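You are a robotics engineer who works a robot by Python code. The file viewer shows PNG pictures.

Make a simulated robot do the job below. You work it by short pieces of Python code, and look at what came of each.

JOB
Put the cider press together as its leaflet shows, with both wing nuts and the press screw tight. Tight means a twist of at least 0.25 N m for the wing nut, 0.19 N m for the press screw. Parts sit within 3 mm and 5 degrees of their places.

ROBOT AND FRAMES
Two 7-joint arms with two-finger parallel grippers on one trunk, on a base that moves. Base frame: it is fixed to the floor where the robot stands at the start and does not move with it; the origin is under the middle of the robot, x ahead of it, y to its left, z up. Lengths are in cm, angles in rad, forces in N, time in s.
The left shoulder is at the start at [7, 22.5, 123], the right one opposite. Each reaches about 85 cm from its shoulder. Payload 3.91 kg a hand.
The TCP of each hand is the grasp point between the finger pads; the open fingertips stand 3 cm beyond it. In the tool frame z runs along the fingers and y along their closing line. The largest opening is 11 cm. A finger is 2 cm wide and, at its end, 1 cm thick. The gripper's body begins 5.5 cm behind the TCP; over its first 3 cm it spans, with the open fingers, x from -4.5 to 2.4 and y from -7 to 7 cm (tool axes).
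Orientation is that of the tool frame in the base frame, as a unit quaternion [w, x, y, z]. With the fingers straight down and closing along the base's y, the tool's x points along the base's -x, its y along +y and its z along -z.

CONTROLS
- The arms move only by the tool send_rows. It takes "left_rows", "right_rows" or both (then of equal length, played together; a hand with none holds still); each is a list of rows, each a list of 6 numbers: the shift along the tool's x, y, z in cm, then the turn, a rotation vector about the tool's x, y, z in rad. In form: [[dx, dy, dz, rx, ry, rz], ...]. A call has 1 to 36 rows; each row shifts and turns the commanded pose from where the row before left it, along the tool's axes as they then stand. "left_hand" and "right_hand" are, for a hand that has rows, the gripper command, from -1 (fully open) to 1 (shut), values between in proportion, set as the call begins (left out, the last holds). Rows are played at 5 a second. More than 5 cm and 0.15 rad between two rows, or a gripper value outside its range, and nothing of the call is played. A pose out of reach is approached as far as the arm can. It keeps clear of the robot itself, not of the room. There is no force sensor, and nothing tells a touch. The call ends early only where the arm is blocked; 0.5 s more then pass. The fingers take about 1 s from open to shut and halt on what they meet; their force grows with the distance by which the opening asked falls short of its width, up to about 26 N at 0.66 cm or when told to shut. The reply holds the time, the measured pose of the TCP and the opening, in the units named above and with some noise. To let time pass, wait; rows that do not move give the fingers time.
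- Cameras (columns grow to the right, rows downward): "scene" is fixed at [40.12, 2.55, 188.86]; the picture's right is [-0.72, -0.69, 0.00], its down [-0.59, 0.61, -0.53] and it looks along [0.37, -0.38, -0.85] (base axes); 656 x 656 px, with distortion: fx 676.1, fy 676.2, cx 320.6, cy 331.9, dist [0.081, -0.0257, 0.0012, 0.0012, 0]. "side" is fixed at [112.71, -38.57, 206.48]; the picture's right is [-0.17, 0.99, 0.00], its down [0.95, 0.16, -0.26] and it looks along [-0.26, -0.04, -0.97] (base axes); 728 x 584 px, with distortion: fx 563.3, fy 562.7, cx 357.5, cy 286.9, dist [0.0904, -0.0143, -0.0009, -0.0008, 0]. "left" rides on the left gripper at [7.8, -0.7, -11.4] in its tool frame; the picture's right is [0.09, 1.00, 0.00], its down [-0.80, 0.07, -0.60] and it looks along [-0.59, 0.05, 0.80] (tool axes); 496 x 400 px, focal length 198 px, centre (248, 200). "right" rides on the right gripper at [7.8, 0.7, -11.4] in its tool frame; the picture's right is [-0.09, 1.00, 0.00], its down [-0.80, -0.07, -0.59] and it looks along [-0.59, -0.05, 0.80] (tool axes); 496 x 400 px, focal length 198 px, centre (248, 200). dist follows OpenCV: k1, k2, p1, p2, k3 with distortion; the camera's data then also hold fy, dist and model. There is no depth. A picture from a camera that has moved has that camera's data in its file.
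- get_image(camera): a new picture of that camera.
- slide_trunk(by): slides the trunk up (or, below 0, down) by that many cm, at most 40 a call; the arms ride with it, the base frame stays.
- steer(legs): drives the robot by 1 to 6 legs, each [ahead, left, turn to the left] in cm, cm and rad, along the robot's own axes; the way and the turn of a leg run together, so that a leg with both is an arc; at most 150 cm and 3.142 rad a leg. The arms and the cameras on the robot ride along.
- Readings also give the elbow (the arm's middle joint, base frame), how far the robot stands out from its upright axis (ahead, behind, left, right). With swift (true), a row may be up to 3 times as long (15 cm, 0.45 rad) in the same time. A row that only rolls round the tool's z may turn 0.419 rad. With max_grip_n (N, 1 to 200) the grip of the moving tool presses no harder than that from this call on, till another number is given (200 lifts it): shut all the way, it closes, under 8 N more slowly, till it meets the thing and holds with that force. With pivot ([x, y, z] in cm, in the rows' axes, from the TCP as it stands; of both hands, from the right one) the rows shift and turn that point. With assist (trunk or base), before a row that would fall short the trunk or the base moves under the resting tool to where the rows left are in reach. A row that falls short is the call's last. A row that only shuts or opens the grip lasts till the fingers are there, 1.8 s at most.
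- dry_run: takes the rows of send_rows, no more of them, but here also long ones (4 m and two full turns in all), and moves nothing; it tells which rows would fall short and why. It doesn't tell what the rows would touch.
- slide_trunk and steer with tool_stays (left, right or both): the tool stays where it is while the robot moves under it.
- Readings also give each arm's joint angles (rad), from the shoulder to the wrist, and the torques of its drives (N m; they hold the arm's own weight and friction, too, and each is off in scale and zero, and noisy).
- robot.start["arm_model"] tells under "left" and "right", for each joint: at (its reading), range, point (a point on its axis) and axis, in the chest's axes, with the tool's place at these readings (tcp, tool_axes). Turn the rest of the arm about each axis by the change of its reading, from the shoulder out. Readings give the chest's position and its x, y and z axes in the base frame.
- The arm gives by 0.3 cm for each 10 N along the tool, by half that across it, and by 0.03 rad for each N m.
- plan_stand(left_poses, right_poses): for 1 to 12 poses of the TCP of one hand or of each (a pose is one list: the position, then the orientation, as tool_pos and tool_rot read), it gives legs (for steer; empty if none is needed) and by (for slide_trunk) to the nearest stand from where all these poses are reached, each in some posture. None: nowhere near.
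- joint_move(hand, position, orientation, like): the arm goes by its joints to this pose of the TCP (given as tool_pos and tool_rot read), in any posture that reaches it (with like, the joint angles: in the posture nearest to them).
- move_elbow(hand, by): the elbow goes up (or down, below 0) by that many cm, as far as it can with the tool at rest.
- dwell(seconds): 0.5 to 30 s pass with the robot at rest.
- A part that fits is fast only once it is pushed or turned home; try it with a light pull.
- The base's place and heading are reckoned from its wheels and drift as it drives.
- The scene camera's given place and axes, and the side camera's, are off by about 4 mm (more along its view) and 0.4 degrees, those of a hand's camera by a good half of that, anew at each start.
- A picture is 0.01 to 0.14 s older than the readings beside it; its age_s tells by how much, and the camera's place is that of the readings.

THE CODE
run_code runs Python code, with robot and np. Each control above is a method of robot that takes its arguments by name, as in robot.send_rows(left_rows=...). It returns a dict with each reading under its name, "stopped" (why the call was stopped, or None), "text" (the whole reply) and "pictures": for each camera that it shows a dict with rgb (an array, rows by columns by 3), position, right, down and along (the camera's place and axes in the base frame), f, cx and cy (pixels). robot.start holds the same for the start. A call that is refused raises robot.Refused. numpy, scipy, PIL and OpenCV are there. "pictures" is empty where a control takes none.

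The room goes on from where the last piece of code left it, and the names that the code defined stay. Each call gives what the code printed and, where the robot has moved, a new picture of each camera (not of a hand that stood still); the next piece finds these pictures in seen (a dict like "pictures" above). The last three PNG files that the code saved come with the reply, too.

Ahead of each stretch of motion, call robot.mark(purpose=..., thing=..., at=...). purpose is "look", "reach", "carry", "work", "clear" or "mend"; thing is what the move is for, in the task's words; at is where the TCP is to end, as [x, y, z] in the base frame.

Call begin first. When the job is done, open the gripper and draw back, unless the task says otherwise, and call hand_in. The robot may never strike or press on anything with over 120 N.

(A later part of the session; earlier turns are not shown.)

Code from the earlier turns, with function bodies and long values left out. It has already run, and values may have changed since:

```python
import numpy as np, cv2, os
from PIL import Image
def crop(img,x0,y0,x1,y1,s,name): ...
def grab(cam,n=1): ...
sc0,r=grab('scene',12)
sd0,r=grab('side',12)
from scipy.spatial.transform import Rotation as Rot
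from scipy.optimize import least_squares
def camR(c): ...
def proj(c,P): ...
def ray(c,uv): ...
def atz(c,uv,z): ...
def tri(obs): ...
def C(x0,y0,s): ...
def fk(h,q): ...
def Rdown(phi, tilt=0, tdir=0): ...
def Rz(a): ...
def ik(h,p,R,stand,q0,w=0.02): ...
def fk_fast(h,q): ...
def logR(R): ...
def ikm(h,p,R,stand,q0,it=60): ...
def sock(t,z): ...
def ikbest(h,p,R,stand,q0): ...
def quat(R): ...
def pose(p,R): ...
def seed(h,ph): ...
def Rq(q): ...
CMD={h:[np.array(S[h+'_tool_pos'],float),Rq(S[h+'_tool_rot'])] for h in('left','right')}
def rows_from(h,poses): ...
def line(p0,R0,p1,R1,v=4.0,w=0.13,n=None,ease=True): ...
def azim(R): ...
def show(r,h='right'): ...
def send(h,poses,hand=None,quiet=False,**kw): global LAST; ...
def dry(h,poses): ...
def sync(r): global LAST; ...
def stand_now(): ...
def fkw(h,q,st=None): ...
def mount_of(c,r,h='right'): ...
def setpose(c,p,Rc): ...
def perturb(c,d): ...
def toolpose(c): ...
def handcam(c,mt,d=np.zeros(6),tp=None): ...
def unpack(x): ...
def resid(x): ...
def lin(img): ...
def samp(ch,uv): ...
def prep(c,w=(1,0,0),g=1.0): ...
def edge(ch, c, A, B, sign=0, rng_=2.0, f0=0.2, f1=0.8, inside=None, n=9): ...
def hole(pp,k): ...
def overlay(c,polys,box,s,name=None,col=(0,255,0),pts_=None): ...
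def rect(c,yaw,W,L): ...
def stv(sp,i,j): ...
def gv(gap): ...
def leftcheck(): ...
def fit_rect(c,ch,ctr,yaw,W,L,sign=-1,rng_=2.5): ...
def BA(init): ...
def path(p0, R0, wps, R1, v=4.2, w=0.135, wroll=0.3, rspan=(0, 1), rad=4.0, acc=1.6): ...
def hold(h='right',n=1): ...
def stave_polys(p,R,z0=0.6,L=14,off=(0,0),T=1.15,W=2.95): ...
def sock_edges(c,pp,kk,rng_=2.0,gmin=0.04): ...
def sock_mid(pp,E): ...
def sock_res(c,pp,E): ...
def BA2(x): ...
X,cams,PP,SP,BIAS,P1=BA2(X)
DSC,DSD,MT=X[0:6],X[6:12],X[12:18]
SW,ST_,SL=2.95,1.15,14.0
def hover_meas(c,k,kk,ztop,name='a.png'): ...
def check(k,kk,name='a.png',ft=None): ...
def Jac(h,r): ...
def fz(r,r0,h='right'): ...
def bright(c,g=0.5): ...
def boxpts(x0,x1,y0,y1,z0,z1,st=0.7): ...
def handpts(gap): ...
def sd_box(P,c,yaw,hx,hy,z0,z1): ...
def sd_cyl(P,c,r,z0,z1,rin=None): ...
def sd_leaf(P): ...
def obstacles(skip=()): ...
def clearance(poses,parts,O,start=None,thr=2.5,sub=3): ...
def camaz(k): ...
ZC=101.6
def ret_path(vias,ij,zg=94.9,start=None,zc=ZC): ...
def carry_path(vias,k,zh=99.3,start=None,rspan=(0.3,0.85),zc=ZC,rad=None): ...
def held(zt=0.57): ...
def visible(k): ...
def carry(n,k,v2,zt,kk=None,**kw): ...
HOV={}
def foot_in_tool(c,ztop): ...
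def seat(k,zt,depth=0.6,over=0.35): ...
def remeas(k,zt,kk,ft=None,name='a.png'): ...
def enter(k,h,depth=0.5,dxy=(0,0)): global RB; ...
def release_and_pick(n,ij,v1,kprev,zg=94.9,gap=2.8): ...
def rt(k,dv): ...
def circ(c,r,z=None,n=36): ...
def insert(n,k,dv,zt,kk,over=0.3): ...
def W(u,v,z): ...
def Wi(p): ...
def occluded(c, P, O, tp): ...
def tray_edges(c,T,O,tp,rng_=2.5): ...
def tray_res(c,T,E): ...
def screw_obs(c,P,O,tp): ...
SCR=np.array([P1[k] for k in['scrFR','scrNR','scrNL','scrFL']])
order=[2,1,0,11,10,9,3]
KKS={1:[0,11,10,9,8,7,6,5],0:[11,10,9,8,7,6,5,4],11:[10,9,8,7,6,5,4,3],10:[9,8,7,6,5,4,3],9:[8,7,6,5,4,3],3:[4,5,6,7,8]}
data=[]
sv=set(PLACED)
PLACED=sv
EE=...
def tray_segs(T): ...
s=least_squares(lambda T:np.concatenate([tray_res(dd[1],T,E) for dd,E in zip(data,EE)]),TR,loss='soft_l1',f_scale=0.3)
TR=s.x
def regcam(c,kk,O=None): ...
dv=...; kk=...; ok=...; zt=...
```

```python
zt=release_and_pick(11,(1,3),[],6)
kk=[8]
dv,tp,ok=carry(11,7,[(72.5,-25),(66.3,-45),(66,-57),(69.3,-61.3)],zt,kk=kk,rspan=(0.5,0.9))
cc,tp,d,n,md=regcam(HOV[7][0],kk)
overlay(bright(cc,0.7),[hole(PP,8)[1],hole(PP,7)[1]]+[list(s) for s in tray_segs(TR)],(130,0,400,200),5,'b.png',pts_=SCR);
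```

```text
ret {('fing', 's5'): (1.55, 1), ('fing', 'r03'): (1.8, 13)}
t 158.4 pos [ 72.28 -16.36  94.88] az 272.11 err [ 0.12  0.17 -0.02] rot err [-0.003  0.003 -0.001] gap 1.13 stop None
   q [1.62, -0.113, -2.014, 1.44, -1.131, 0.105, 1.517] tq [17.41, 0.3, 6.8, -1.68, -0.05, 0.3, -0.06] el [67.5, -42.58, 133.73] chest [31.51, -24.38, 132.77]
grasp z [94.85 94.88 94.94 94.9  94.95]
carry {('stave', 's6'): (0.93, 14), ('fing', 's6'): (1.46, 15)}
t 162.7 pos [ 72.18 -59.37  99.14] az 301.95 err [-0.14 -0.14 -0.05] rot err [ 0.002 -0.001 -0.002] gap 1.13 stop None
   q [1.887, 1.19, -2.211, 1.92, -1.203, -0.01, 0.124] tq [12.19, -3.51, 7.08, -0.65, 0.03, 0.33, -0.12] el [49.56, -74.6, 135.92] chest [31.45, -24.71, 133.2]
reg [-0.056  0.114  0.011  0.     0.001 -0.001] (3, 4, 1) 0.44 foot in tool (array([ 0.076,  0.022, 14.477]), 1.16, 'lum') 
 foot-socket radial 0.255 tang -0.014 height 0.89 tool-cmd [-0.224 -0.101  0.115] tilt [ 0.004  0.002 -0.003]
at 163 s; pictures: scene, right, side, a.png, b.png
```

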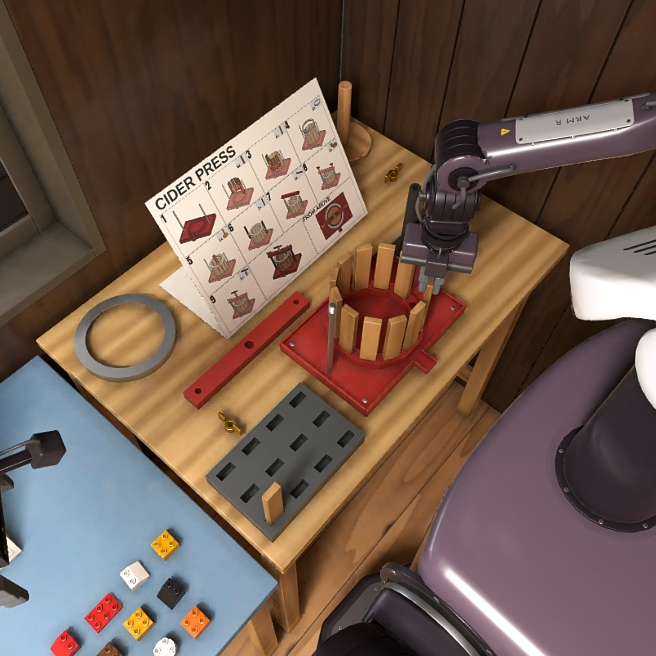

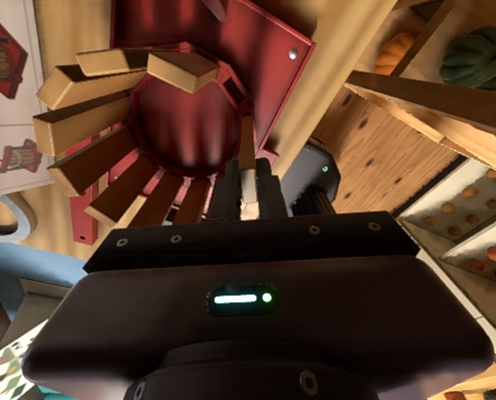

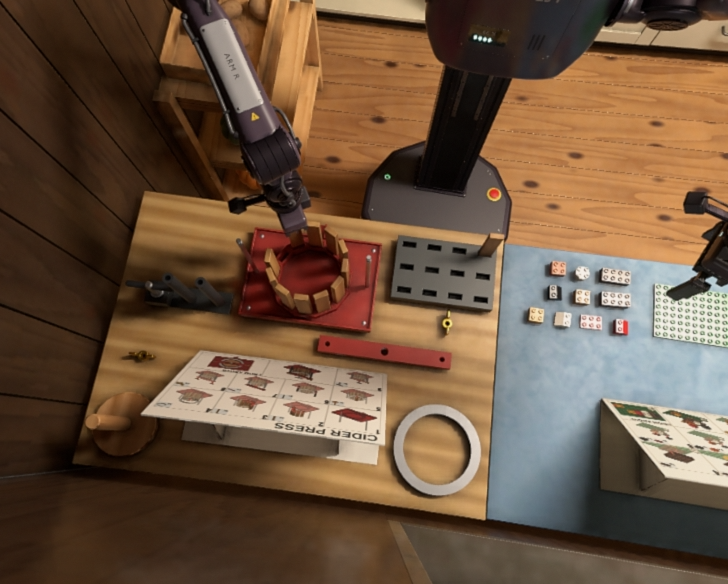

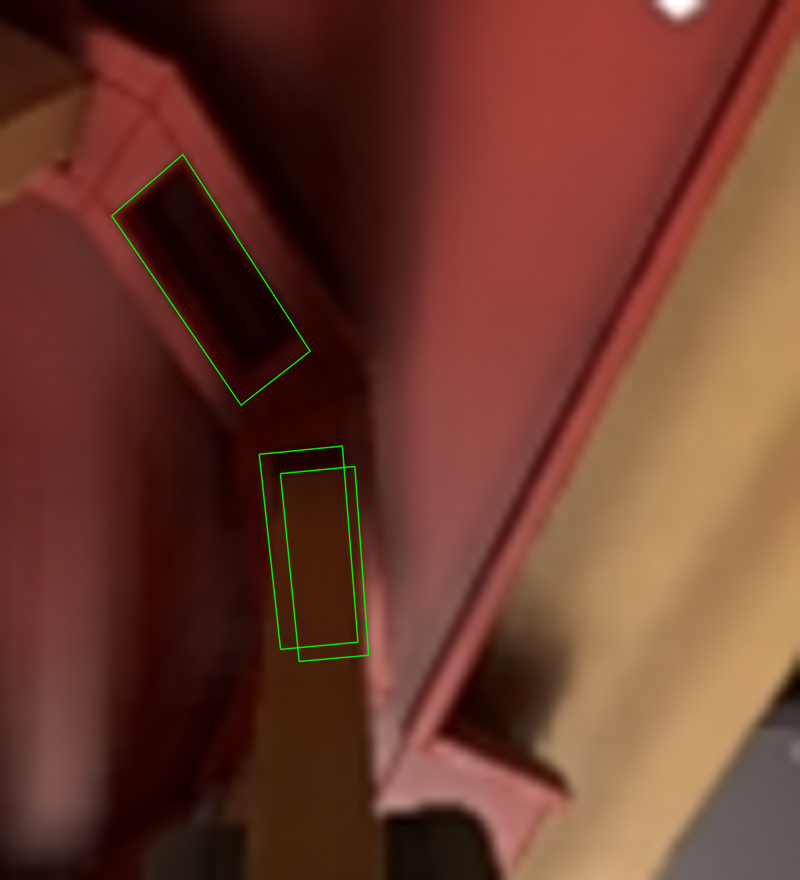

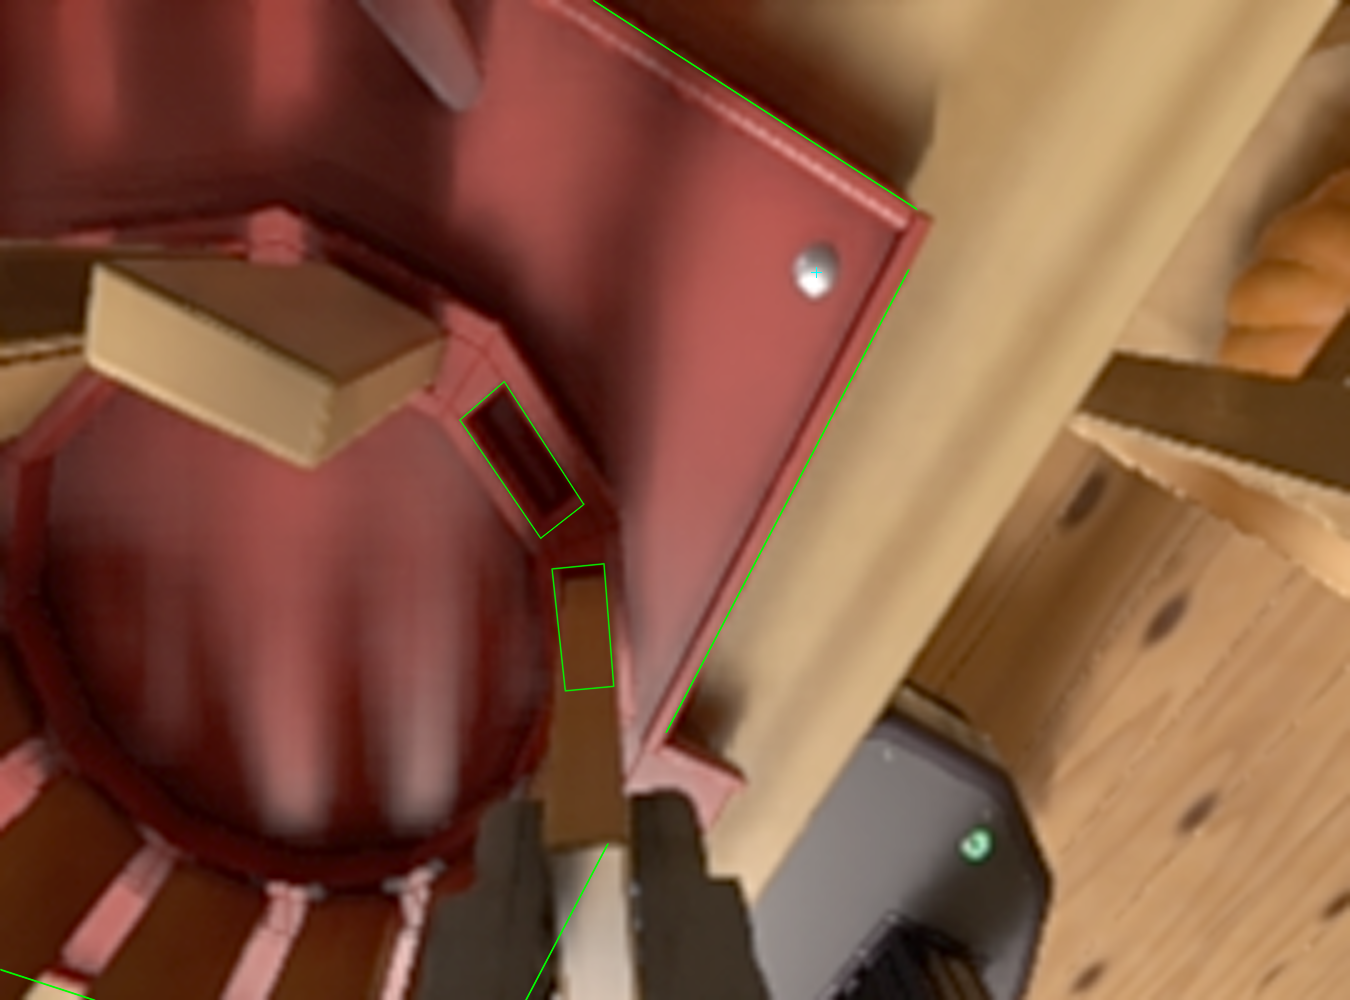

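```python
ok=insert(11,7,dv,zt,kk); print(ok)
if ok:
    zt=release_and_pick(12,(0,3),[],7)
    hc=hole(PP,8)[0]; t8=PP[2]+np.radians(240); er=np.array([np.cos(t8),np.sin(t8),0]); pre=hc+3.0*er
    p0,R0=CMD['right']
    b=path(p0,R0,[(p0[0],p0[1],ZC),(66,-45,ZC),(66,-61,ZC),(pre[0],pre[1],100.6)],Rdown(camaz(8)),rspan=(0.45,0.97),rad=[2.5,6,7])
    print(clearance(b,held(zt),obstacles(),None,2.5,2))
    tx=robot.dry_run(right_rows=rows_from('right',b))['text']; assert 'every row is in reach' in tx,tx
    robot.mark(purpose='carry',thing='stave 12',at=[float(hc[0]),float(hc[1]),95.83+zt])
    r=send('right',b)
    c,_=grab('right',8); o=foot_in_tool(c,zt); print(o)
    cc,tp,d,n,md=regcam(c,[]); print(d,n,md,tp[0]-CMD['right'][0])
    overlay(bright(cc,0.7),[hole(PP,8)[1]]+[list(s) for s in tray_segs(TR)]+stave_polys(*tp,zt,SL,o[0][:2]),(130,0,400,200),5,'a.png',pts_=SCR)
```

```text
reg [-0.047  0.033  0.049 -0.     0.001 -0.001] (3, 4, 1) 0.41 foot now (array([ 0.111, -0.018, 14.477]), 1.15, 'chroma') 
 foot-socket radial -0.073 tang -0.056 height 0.17 tool-cmd [-0.127  0.037 -0.016] tilt [ 0.003  0.001 -0.003]
t 164.3 pos [ 72.53 -59.12  97.82] az 301.95 err [ 0.07  0.09 -0.11] rot err [ 0.001  0.002 -0.002] gap 1.13 stop None
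   q [1.834, 1.175, -2.187, 1.897, -1.187, -0.021, 0.12] tq [13.01, -3.07, 6.93, -0.81, 0.15, 0.26, -0.05] el [50.35, -74.27, 135.24] chest [31.5, -24.76, 133.01]
enter Fz -1.4
t 165.2 pos [ 72.39 -59.17  96.26] az 301.95 err [-0.07  0.04  0.24] rot err [-0.002 -0.004 -0.002] gap 1.13 stop None
   q [1.791, 1.164, -2.194, 1.874, -1.138, -0.044, 0.108] tq [10.6, -3.02, 4.76, -0.59, -0.05, 0.41, -0.06] el [50.62, -74.38, 134.55] chest [31.37, -24.59, 132.93]
seat Fz 6.0
seat: tool z 96.29, stave top z 95.81 (home 95.83) tool-socket [ 0.07 -0.03]
True
ret {('fing', 's6'): (1.6, 0)}
t 171.4 pos [ 66.68 -16.64  94.88] az 272.27 err [ 0.01  0.1  -0.02] rot err [0.    0.    0.002] gap 1.13 stop None
   q [1.607, -0.099, -2.002, 1.623, -1.133, 0.012, 1.669] tq [15.74, -0.05, 7.28, -0.14, -0.01, 0.23, 0.01] el [67.74, -43.11, 133.71] chest [31.53, -24.46, 133.34]
grasp z [94.88 94.88 95.01 94.9  94.95]
{('stave', 's7'): (2.11, 15), ('fing', 's7'): (2.4, 16)}
t 176.1 pos [ 74.14 -64.68 100.56] az 331.98 err [ 0.19  0.02 -0.04] rot err [ 0.001  0.002 -0.001] gap 1.11 stop None
   q [1.958, 1.229, -2.248, 1.78, -1.241, 0.059, -0.572] tq [12.33, -4.42, 7.52, -0.72, 0.0, 0.21, -0.01] el [48.57, -75.03, 136.31] chest [31.59, -24.7, 132.9]
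(array([ 0.146, -0.067, 14.498]), 1.16, 'lum')
[-0.116  0.088  0.01   0.001  0.001  0.   ] (0, 3, 1) 0.4305403656569167 [ 0.093 -0.041 -0.173]
at 176 s; pictures: scene, right, side, b.png, a.png
```

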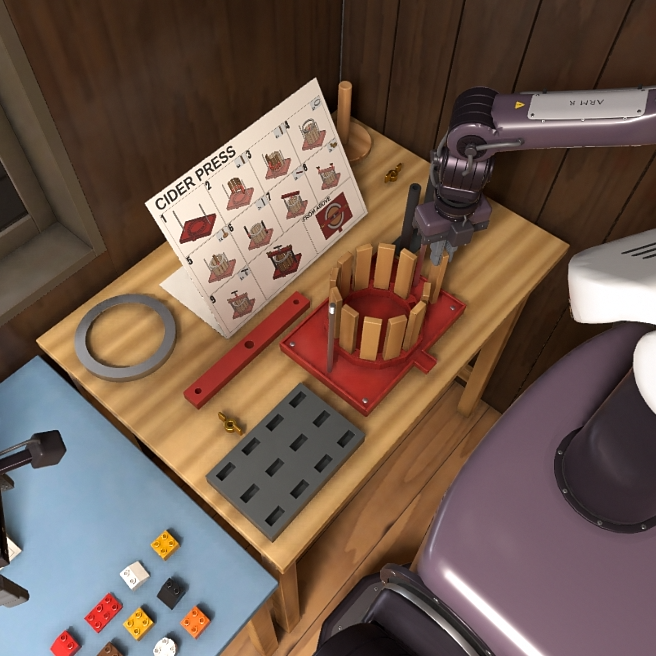

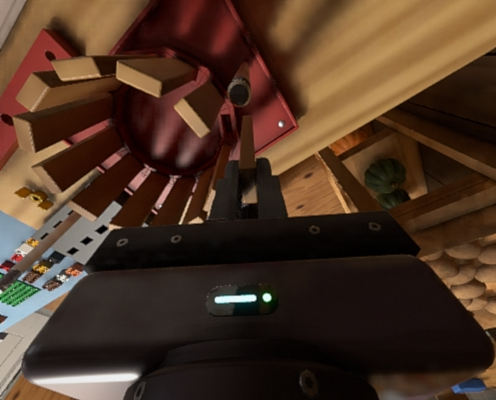

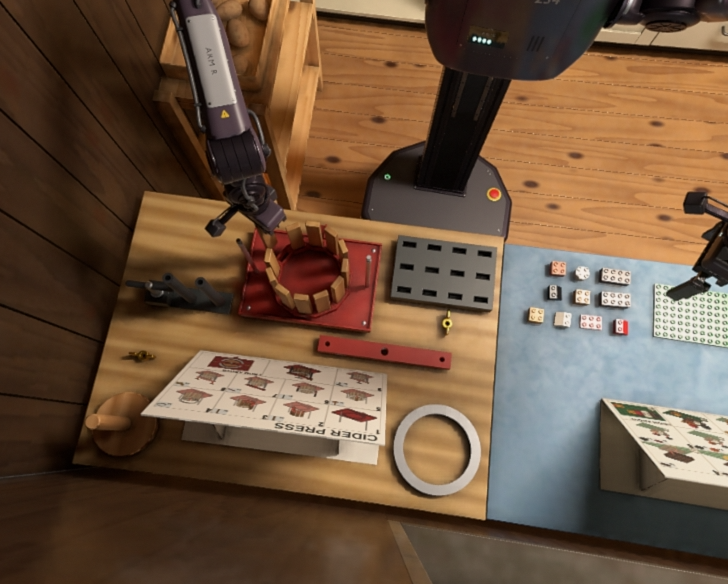

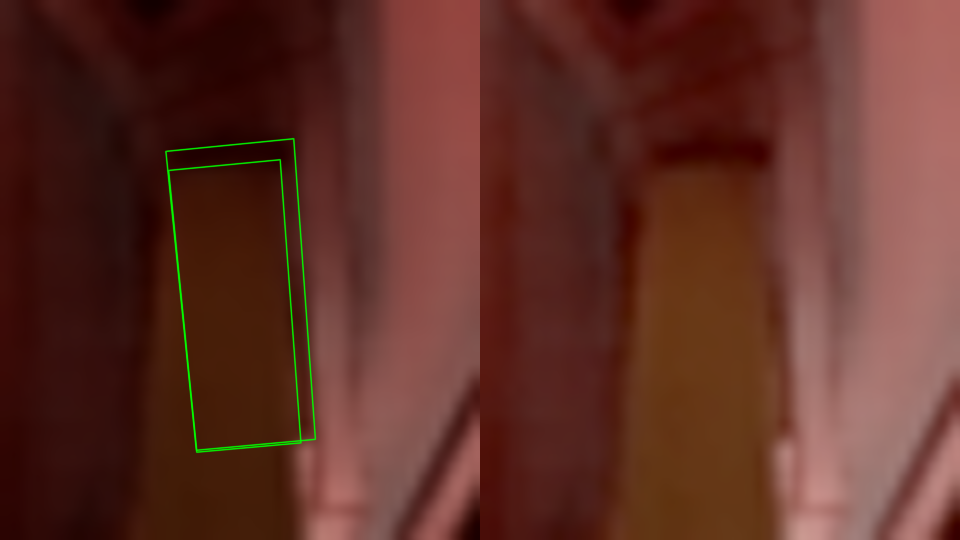

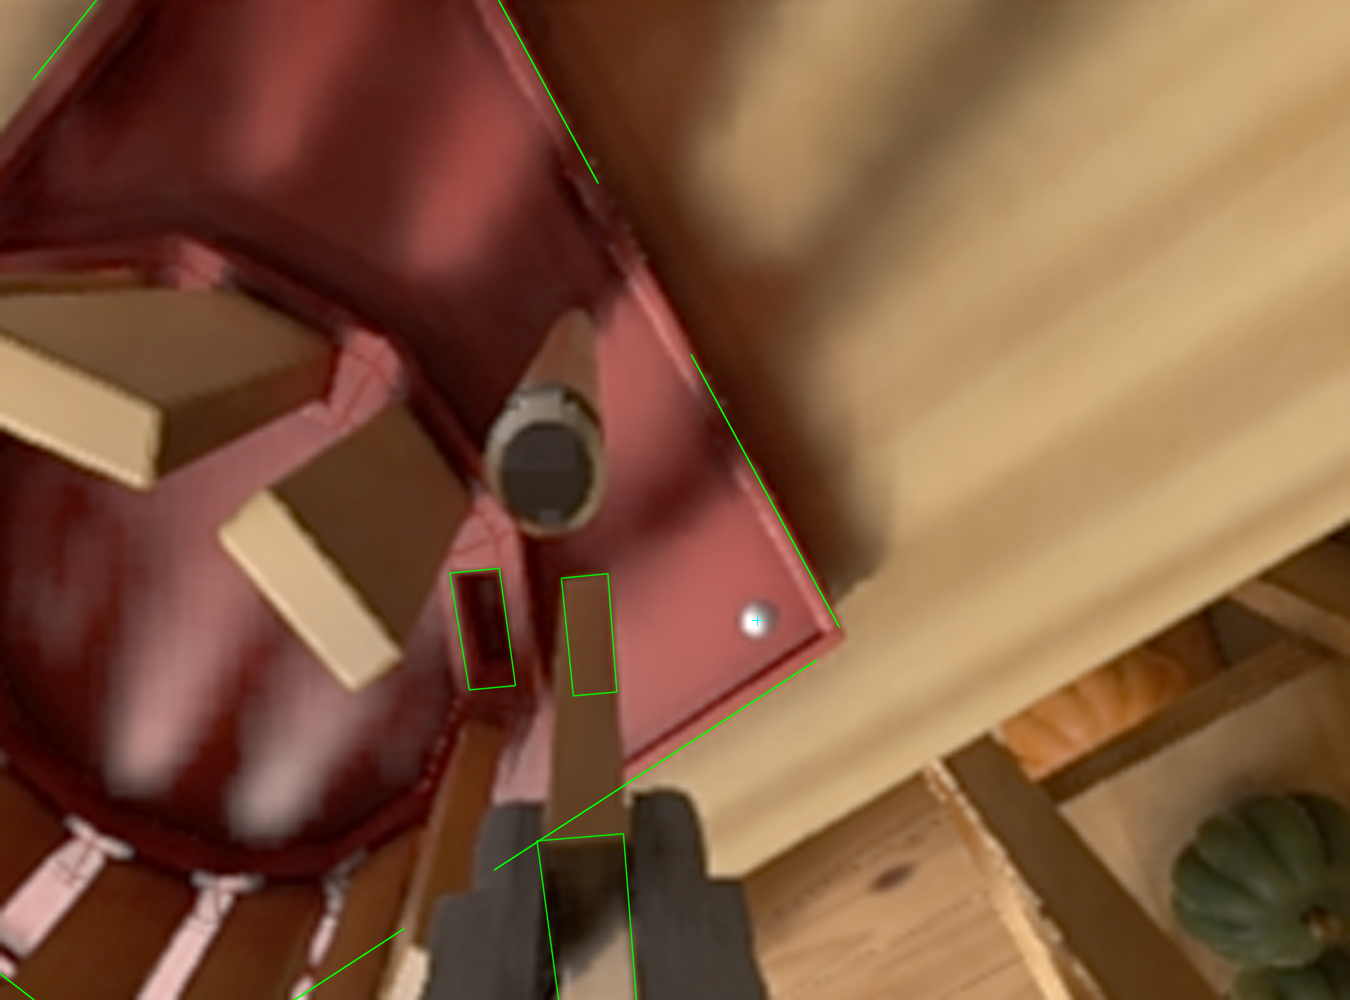

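```python
FT=o[0]; p0,R0=CMD['right']; tgt=hc-R0@FT; tgt[2]=PP[4]+0.8+SL+zt
r=send('right',path(p0,R0,[(tgt[0],tgt[1],100.4),tgt],R0,rad=[0.8],v=2.5))
def dvnow(k,ft):
    c,_=grab('right',8); cc,(p,R),d,n,md=regcam(c,[]); F=p+R@ft; dv=F-hole(PP,k)[0]; print('reg',d.round(3),n,round(md,2),'r,t',rt(k,dv).round(3),'h',dv[2].round(2))
    overlay(bright(cc,0.7),[hole(PP,k)[1]]+[list(s) for s in tray_segs(TR)]+stave_polys(p,R,zt,SL,ft[:2])[1:],(190,30,350,160),8,'a.png',pts_=SCR); return dv
dv=dvnow(8,FT); assert np.abs(dv[:2]).max()<0.45
p0,R0=CMD['right']; send('right',line(p0,R0,p0+[-0.7*dv[0],-0.7*dv[1],0.3-dv[2]],R0,n=2,ease=False),quiet=True)
dv=dvnow(8,FT)
```

```text
t 177.2 pos [ 75.25 -62.07  99.19] az 331.98 err [ 0.06 -0.03 -0.04] rot err [ 0.001  0.002 -0.001] gap 1.11 stop None
   q [1.89, 1.141, -2.227, 1.77, -1.189, 0.056, -0.496] tq [14.16, -3.02, 7.48, -1.04, 0.1, 0.19, -0.13] el [50.78, -73.82, 136.37] chest [31.6, -24.72, 132.91]
reg [-0.203  0.071  0.027  0.     0.001 -0.   ] (0, 1, 1) 0.33 r,t [ 0.086 -0.054] h 0.61
reg [-0.022  0.049  0.005  0.     0.    -0.   ] (0, 1, 1) 0.12 r,t [ 0.007 -0.053] h 0.34
at 178 s; pictures: scene, right, side, a.png
```

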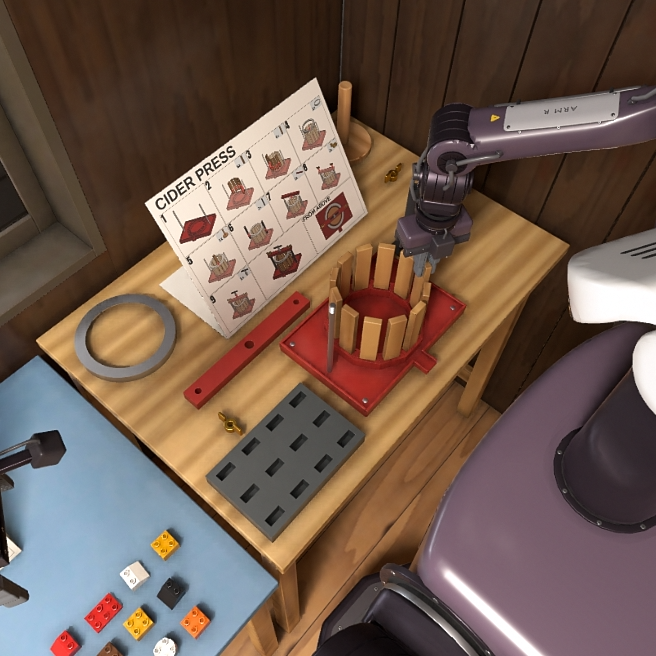

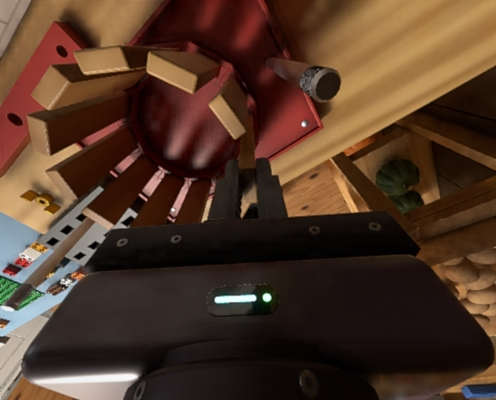

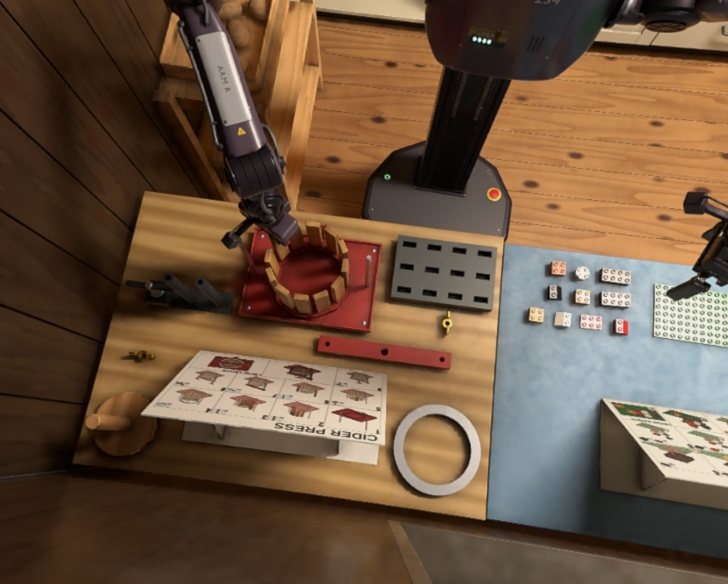

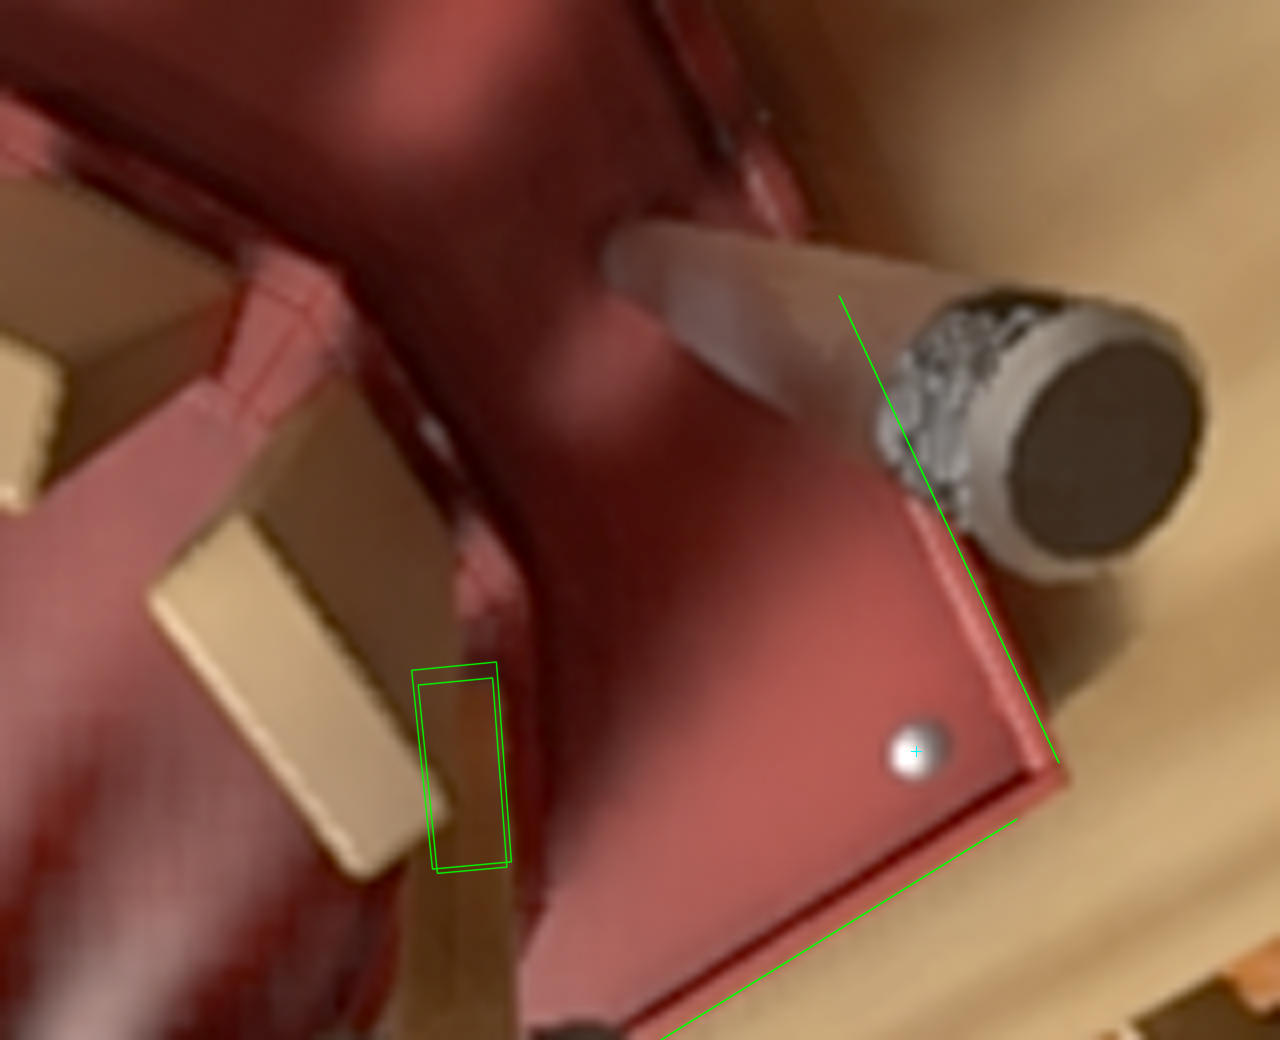

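```python
ROD8,_=grab('right',8)
F=enter(8,dv[2],dxy=-0.7*dv[:2])
if F<3.5:
    robot.mark(purpose='work',thing='stave 12',at=[float(v) for v in CMD['right'][0][:2]]+[95.83+zt])
    print(seat(8,zt,depth=0.5,over=0.3))
sc2_,_=grab('scene',8); sd2_,_=grab('side',8)
CS=perturb(sc0|{'rgb':sc2_['rgb']},DSC); CD=perturb(sd0|{'rgb':sd2_['rgb']},DSD)
def tops(z=95.85): return [rect(np.r_[hole(PP,k)[0][:2],z],PP[2]+np.radians(30*k),1.2,3.0) for k in range(12)]
overlay(CS,tops(),(315,225,455,375),8,'a.png'); overlay(CD,tops(),(250,205,370,325),9,'b.png');
```

```text
t 178.9 pos [ 75.23 -62.04  97.89] az 331.98 err [-0.06 -0.02 -0.2 ] rot err [ 0.001  0.002 -0.001] gap 1.11 stop None
   q [1.859, 1.131, -2.231, 1.752, -1.157, 0.049, -0.499] tq [13.72, -2.55, 6.86, -0.75, 0.09, 0.13, -0.1] el [51.56, -73.56, 135.94] chest [31.61, -24.67, 132.9]
enter Fz 0.2
t 179.9 pos [ 75.43 -61.87  96.3 ] az 331.98 err [0.14 0.15 0.12] rot err [-0.007  0.004 -0.001] gap 1.11 stop None
   q [1.758, 1.122, -2.155, 1.721, -1.15, 0.014, -0.513] tq [12.17, -2.77, 6.05, -0.68, 0.56, 0.51, -0.06] el [52.0, -73.59, 134.38] chest [31.39, -24.67, 132.99]
seat Fz 3.7
seat: tool z 96.33, stave top z 95.84 (home 95.83) tool-socket [-0.03  0.1 ]
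(3.7, np.float64(95.83603477640422))
at 180 s; pictures: scene, right, side, a.png, b.png
```

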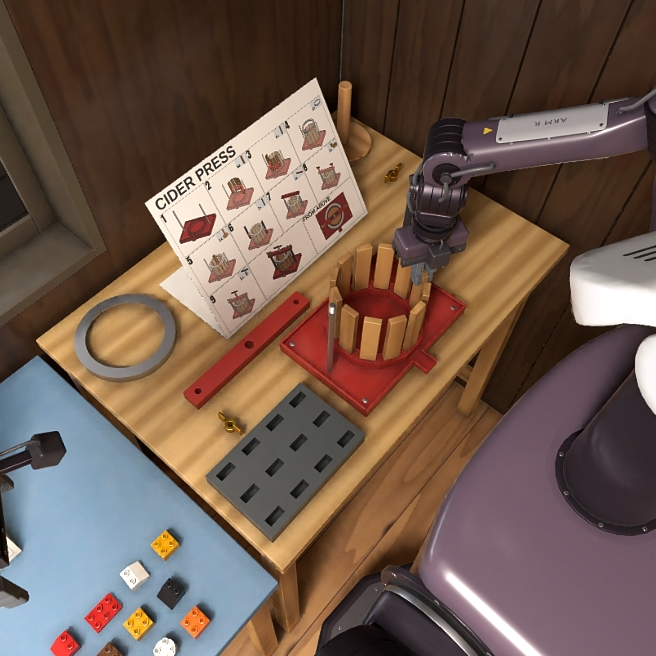

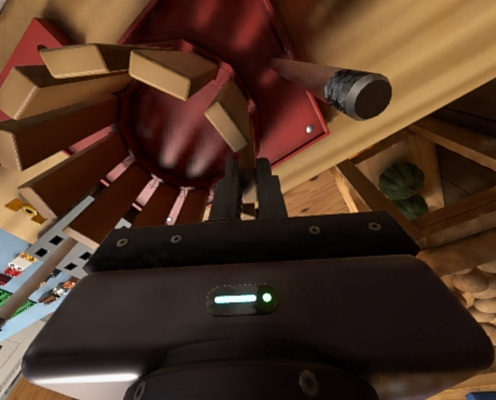

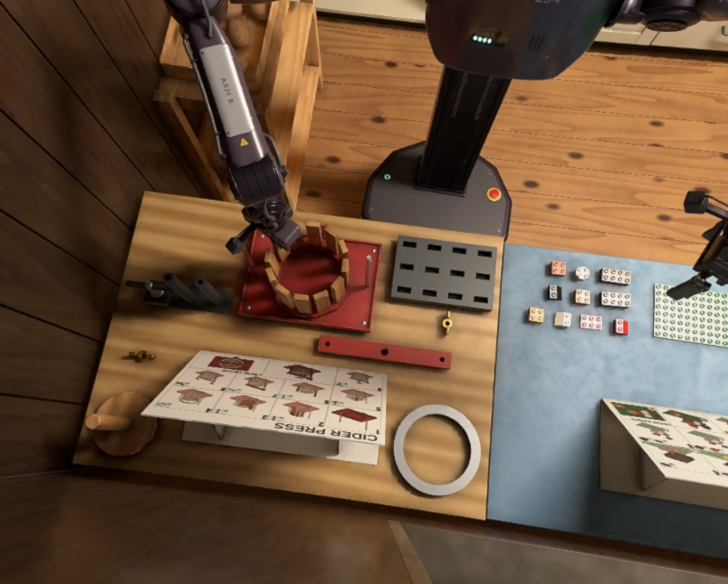

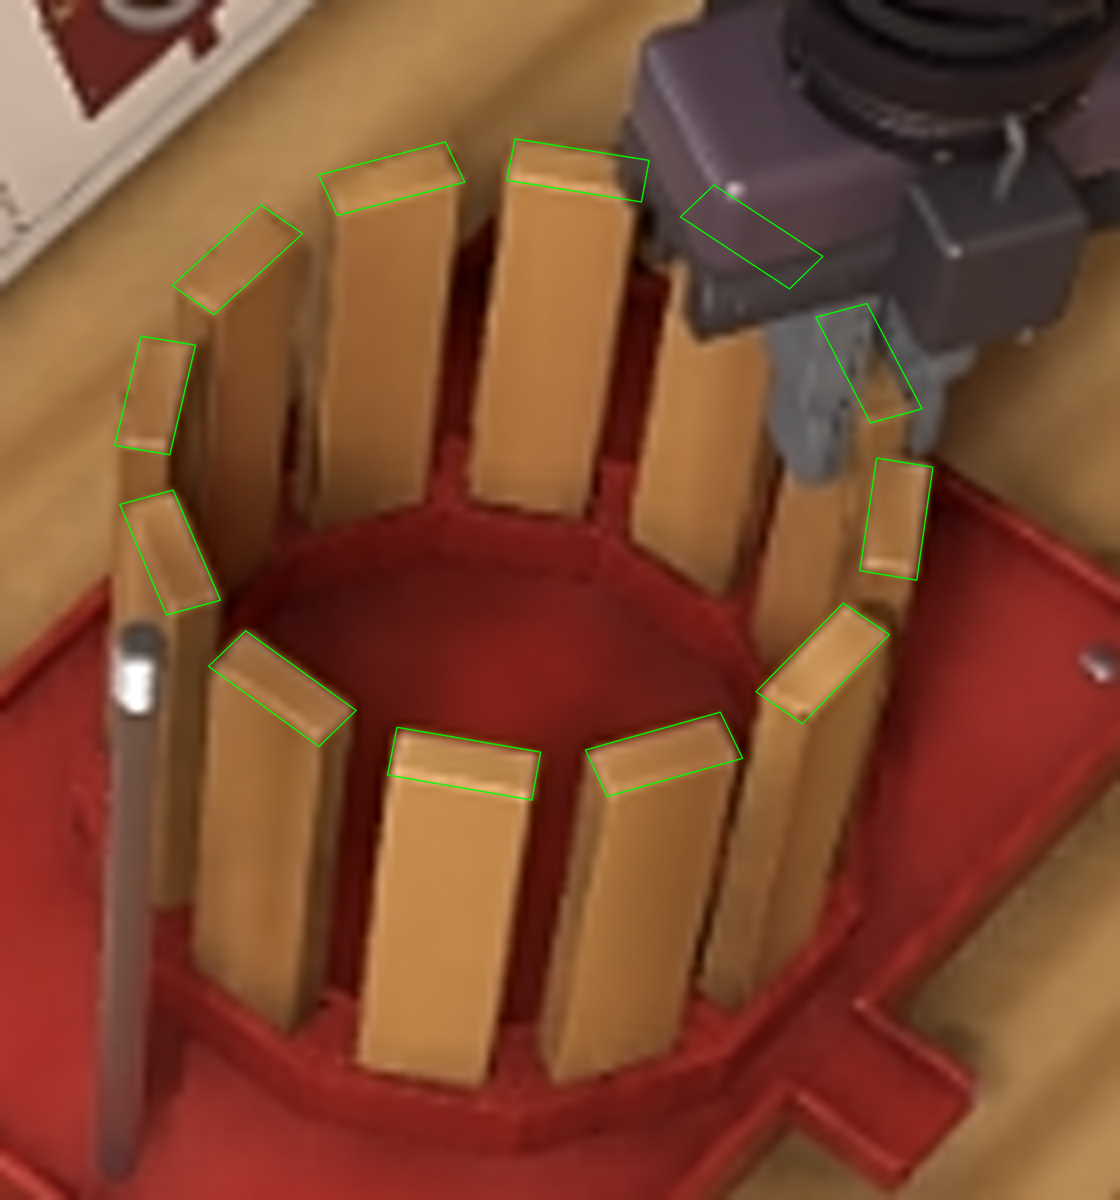

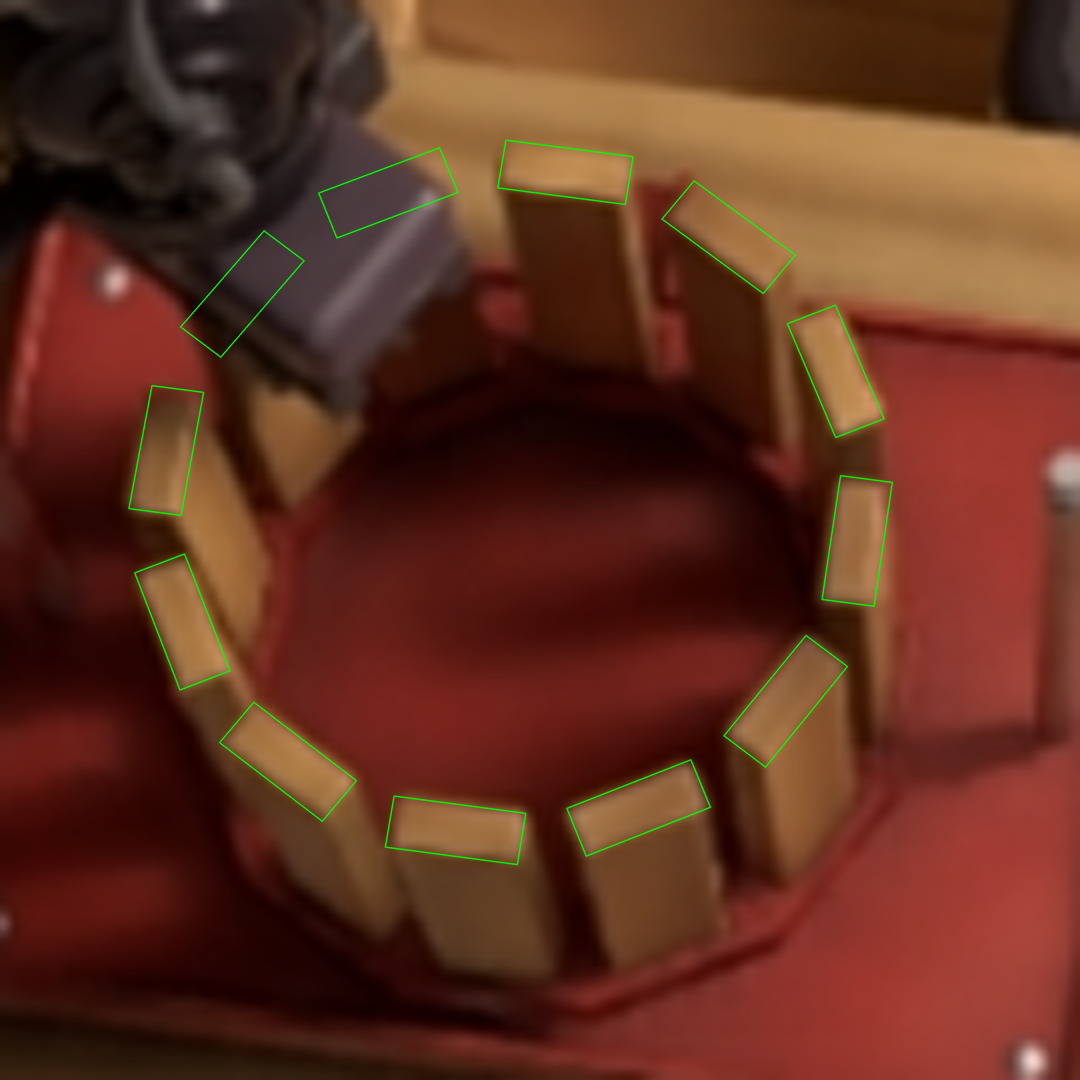

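```python
def circ_edges(c,ch,ctr,r,sign,rng_=2.0,n=36,angs=None,gmin=0.03):
    E=[]
    for a in (np.linspace(0,2*np.pi,n,endpoint=False) if angs is None else angs):
        da=np.pi/n; f=lambda t:np.array(ctr)+r*np.array([np.cos(t),np.sin(t),0])
        A,B=f(a)-r*da*np.array([-np.sin(a),np.cos(a),0]),f(a)+r*da*np.array([-np.sin(a),np.cos(a),0])
        if (f(a)-c['position'])@c['along']<3: continue
        e=edge(ch,c,A,B,sign,rng_,0.2,0.8,np.array(ctr),n=5)
        if e and e['g']>gmin: E.append((a,*e['uv'],*e['n']))
    return np.array(E).reshape(-1,5)
def circ_res(c,ctr,r,E):
    if not len(E): return np.zeros(0)
    P=np.array(ctr)+r*np.c_[np.cos(E[:,0]),np.sin(E[:,0]),np.zeros(len(E))]; return ((proj(c,P)-E[:,1:3])*E[:,3:5]).sum(1)
h0,_=tri([(CS,(60+522/8,275+487/8)),(CD,(380+458/8,390+478/8))]); print(h0)
HP=np.r_[h0,9.5,7.4]
vs=[CS,CD,cams['rt3'],cams['rt4']]
for it in range(3):
    EE=[]
    for c in vs:
        ch=prep(c,(-1,0,1)); Eo=circ_edges(c,ch,HP[:3],HP[3],-1,3 if it==0 else 1.5); Ei=circ_edges(c,ch,HP[:3],HP[4],1,3 if it==0 else 1.5); EE.append((Eo,Ei))
    s=least_squares(lambda h:np.concatenate([np.r_[circ_res(c,h[:3],h[3],a),circ_res(c,h[:3],h[4],b)] for c,(a,b) in zip(vs,EE)]),HP,loss='soft_l1',f_scale=0.3); HP=s.x; print(HP,np.median(np.abs(s.fun)))
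pl=[circ(HP[:3],HP[3],n=72),circ(HP[:3],HP[4],n=72),circ(HP[:3],HP[3],79.8,n=72)]
overlay(bright(CS,0.8),pl,(60,275,200,395),8,'a.png'); overlay(bright(cams['rt4'],0.8),pl,(0,150,130,265),9,'b.png')
st=P1['stemtop']; pl=[circ(st,1.4),circ(st,1.4,81.4),circ(st,7.0,81.4,72),circ(st,7.0,79.8,72)]
Image.fromarray(np.hstack([overlay(bright(CS,0.8),pl,(310,70,390,175),8),overlay(bright(CD,0.8),pl,(75,370,170,475),8)])).save('c.png')
```

```text
[111.503 -21.571  81.072]
[111.313 -21.684  81.752   9.166   7.132] 0.20599036601540777
[111.313 -21.696  81.763   9.174   7.124] 0.2153594035470731
[111.312 -21.696  81.764   9.174   7.124] 0.22422280583621373
at 180 s; pictures: a.png, b.png, c.png
```

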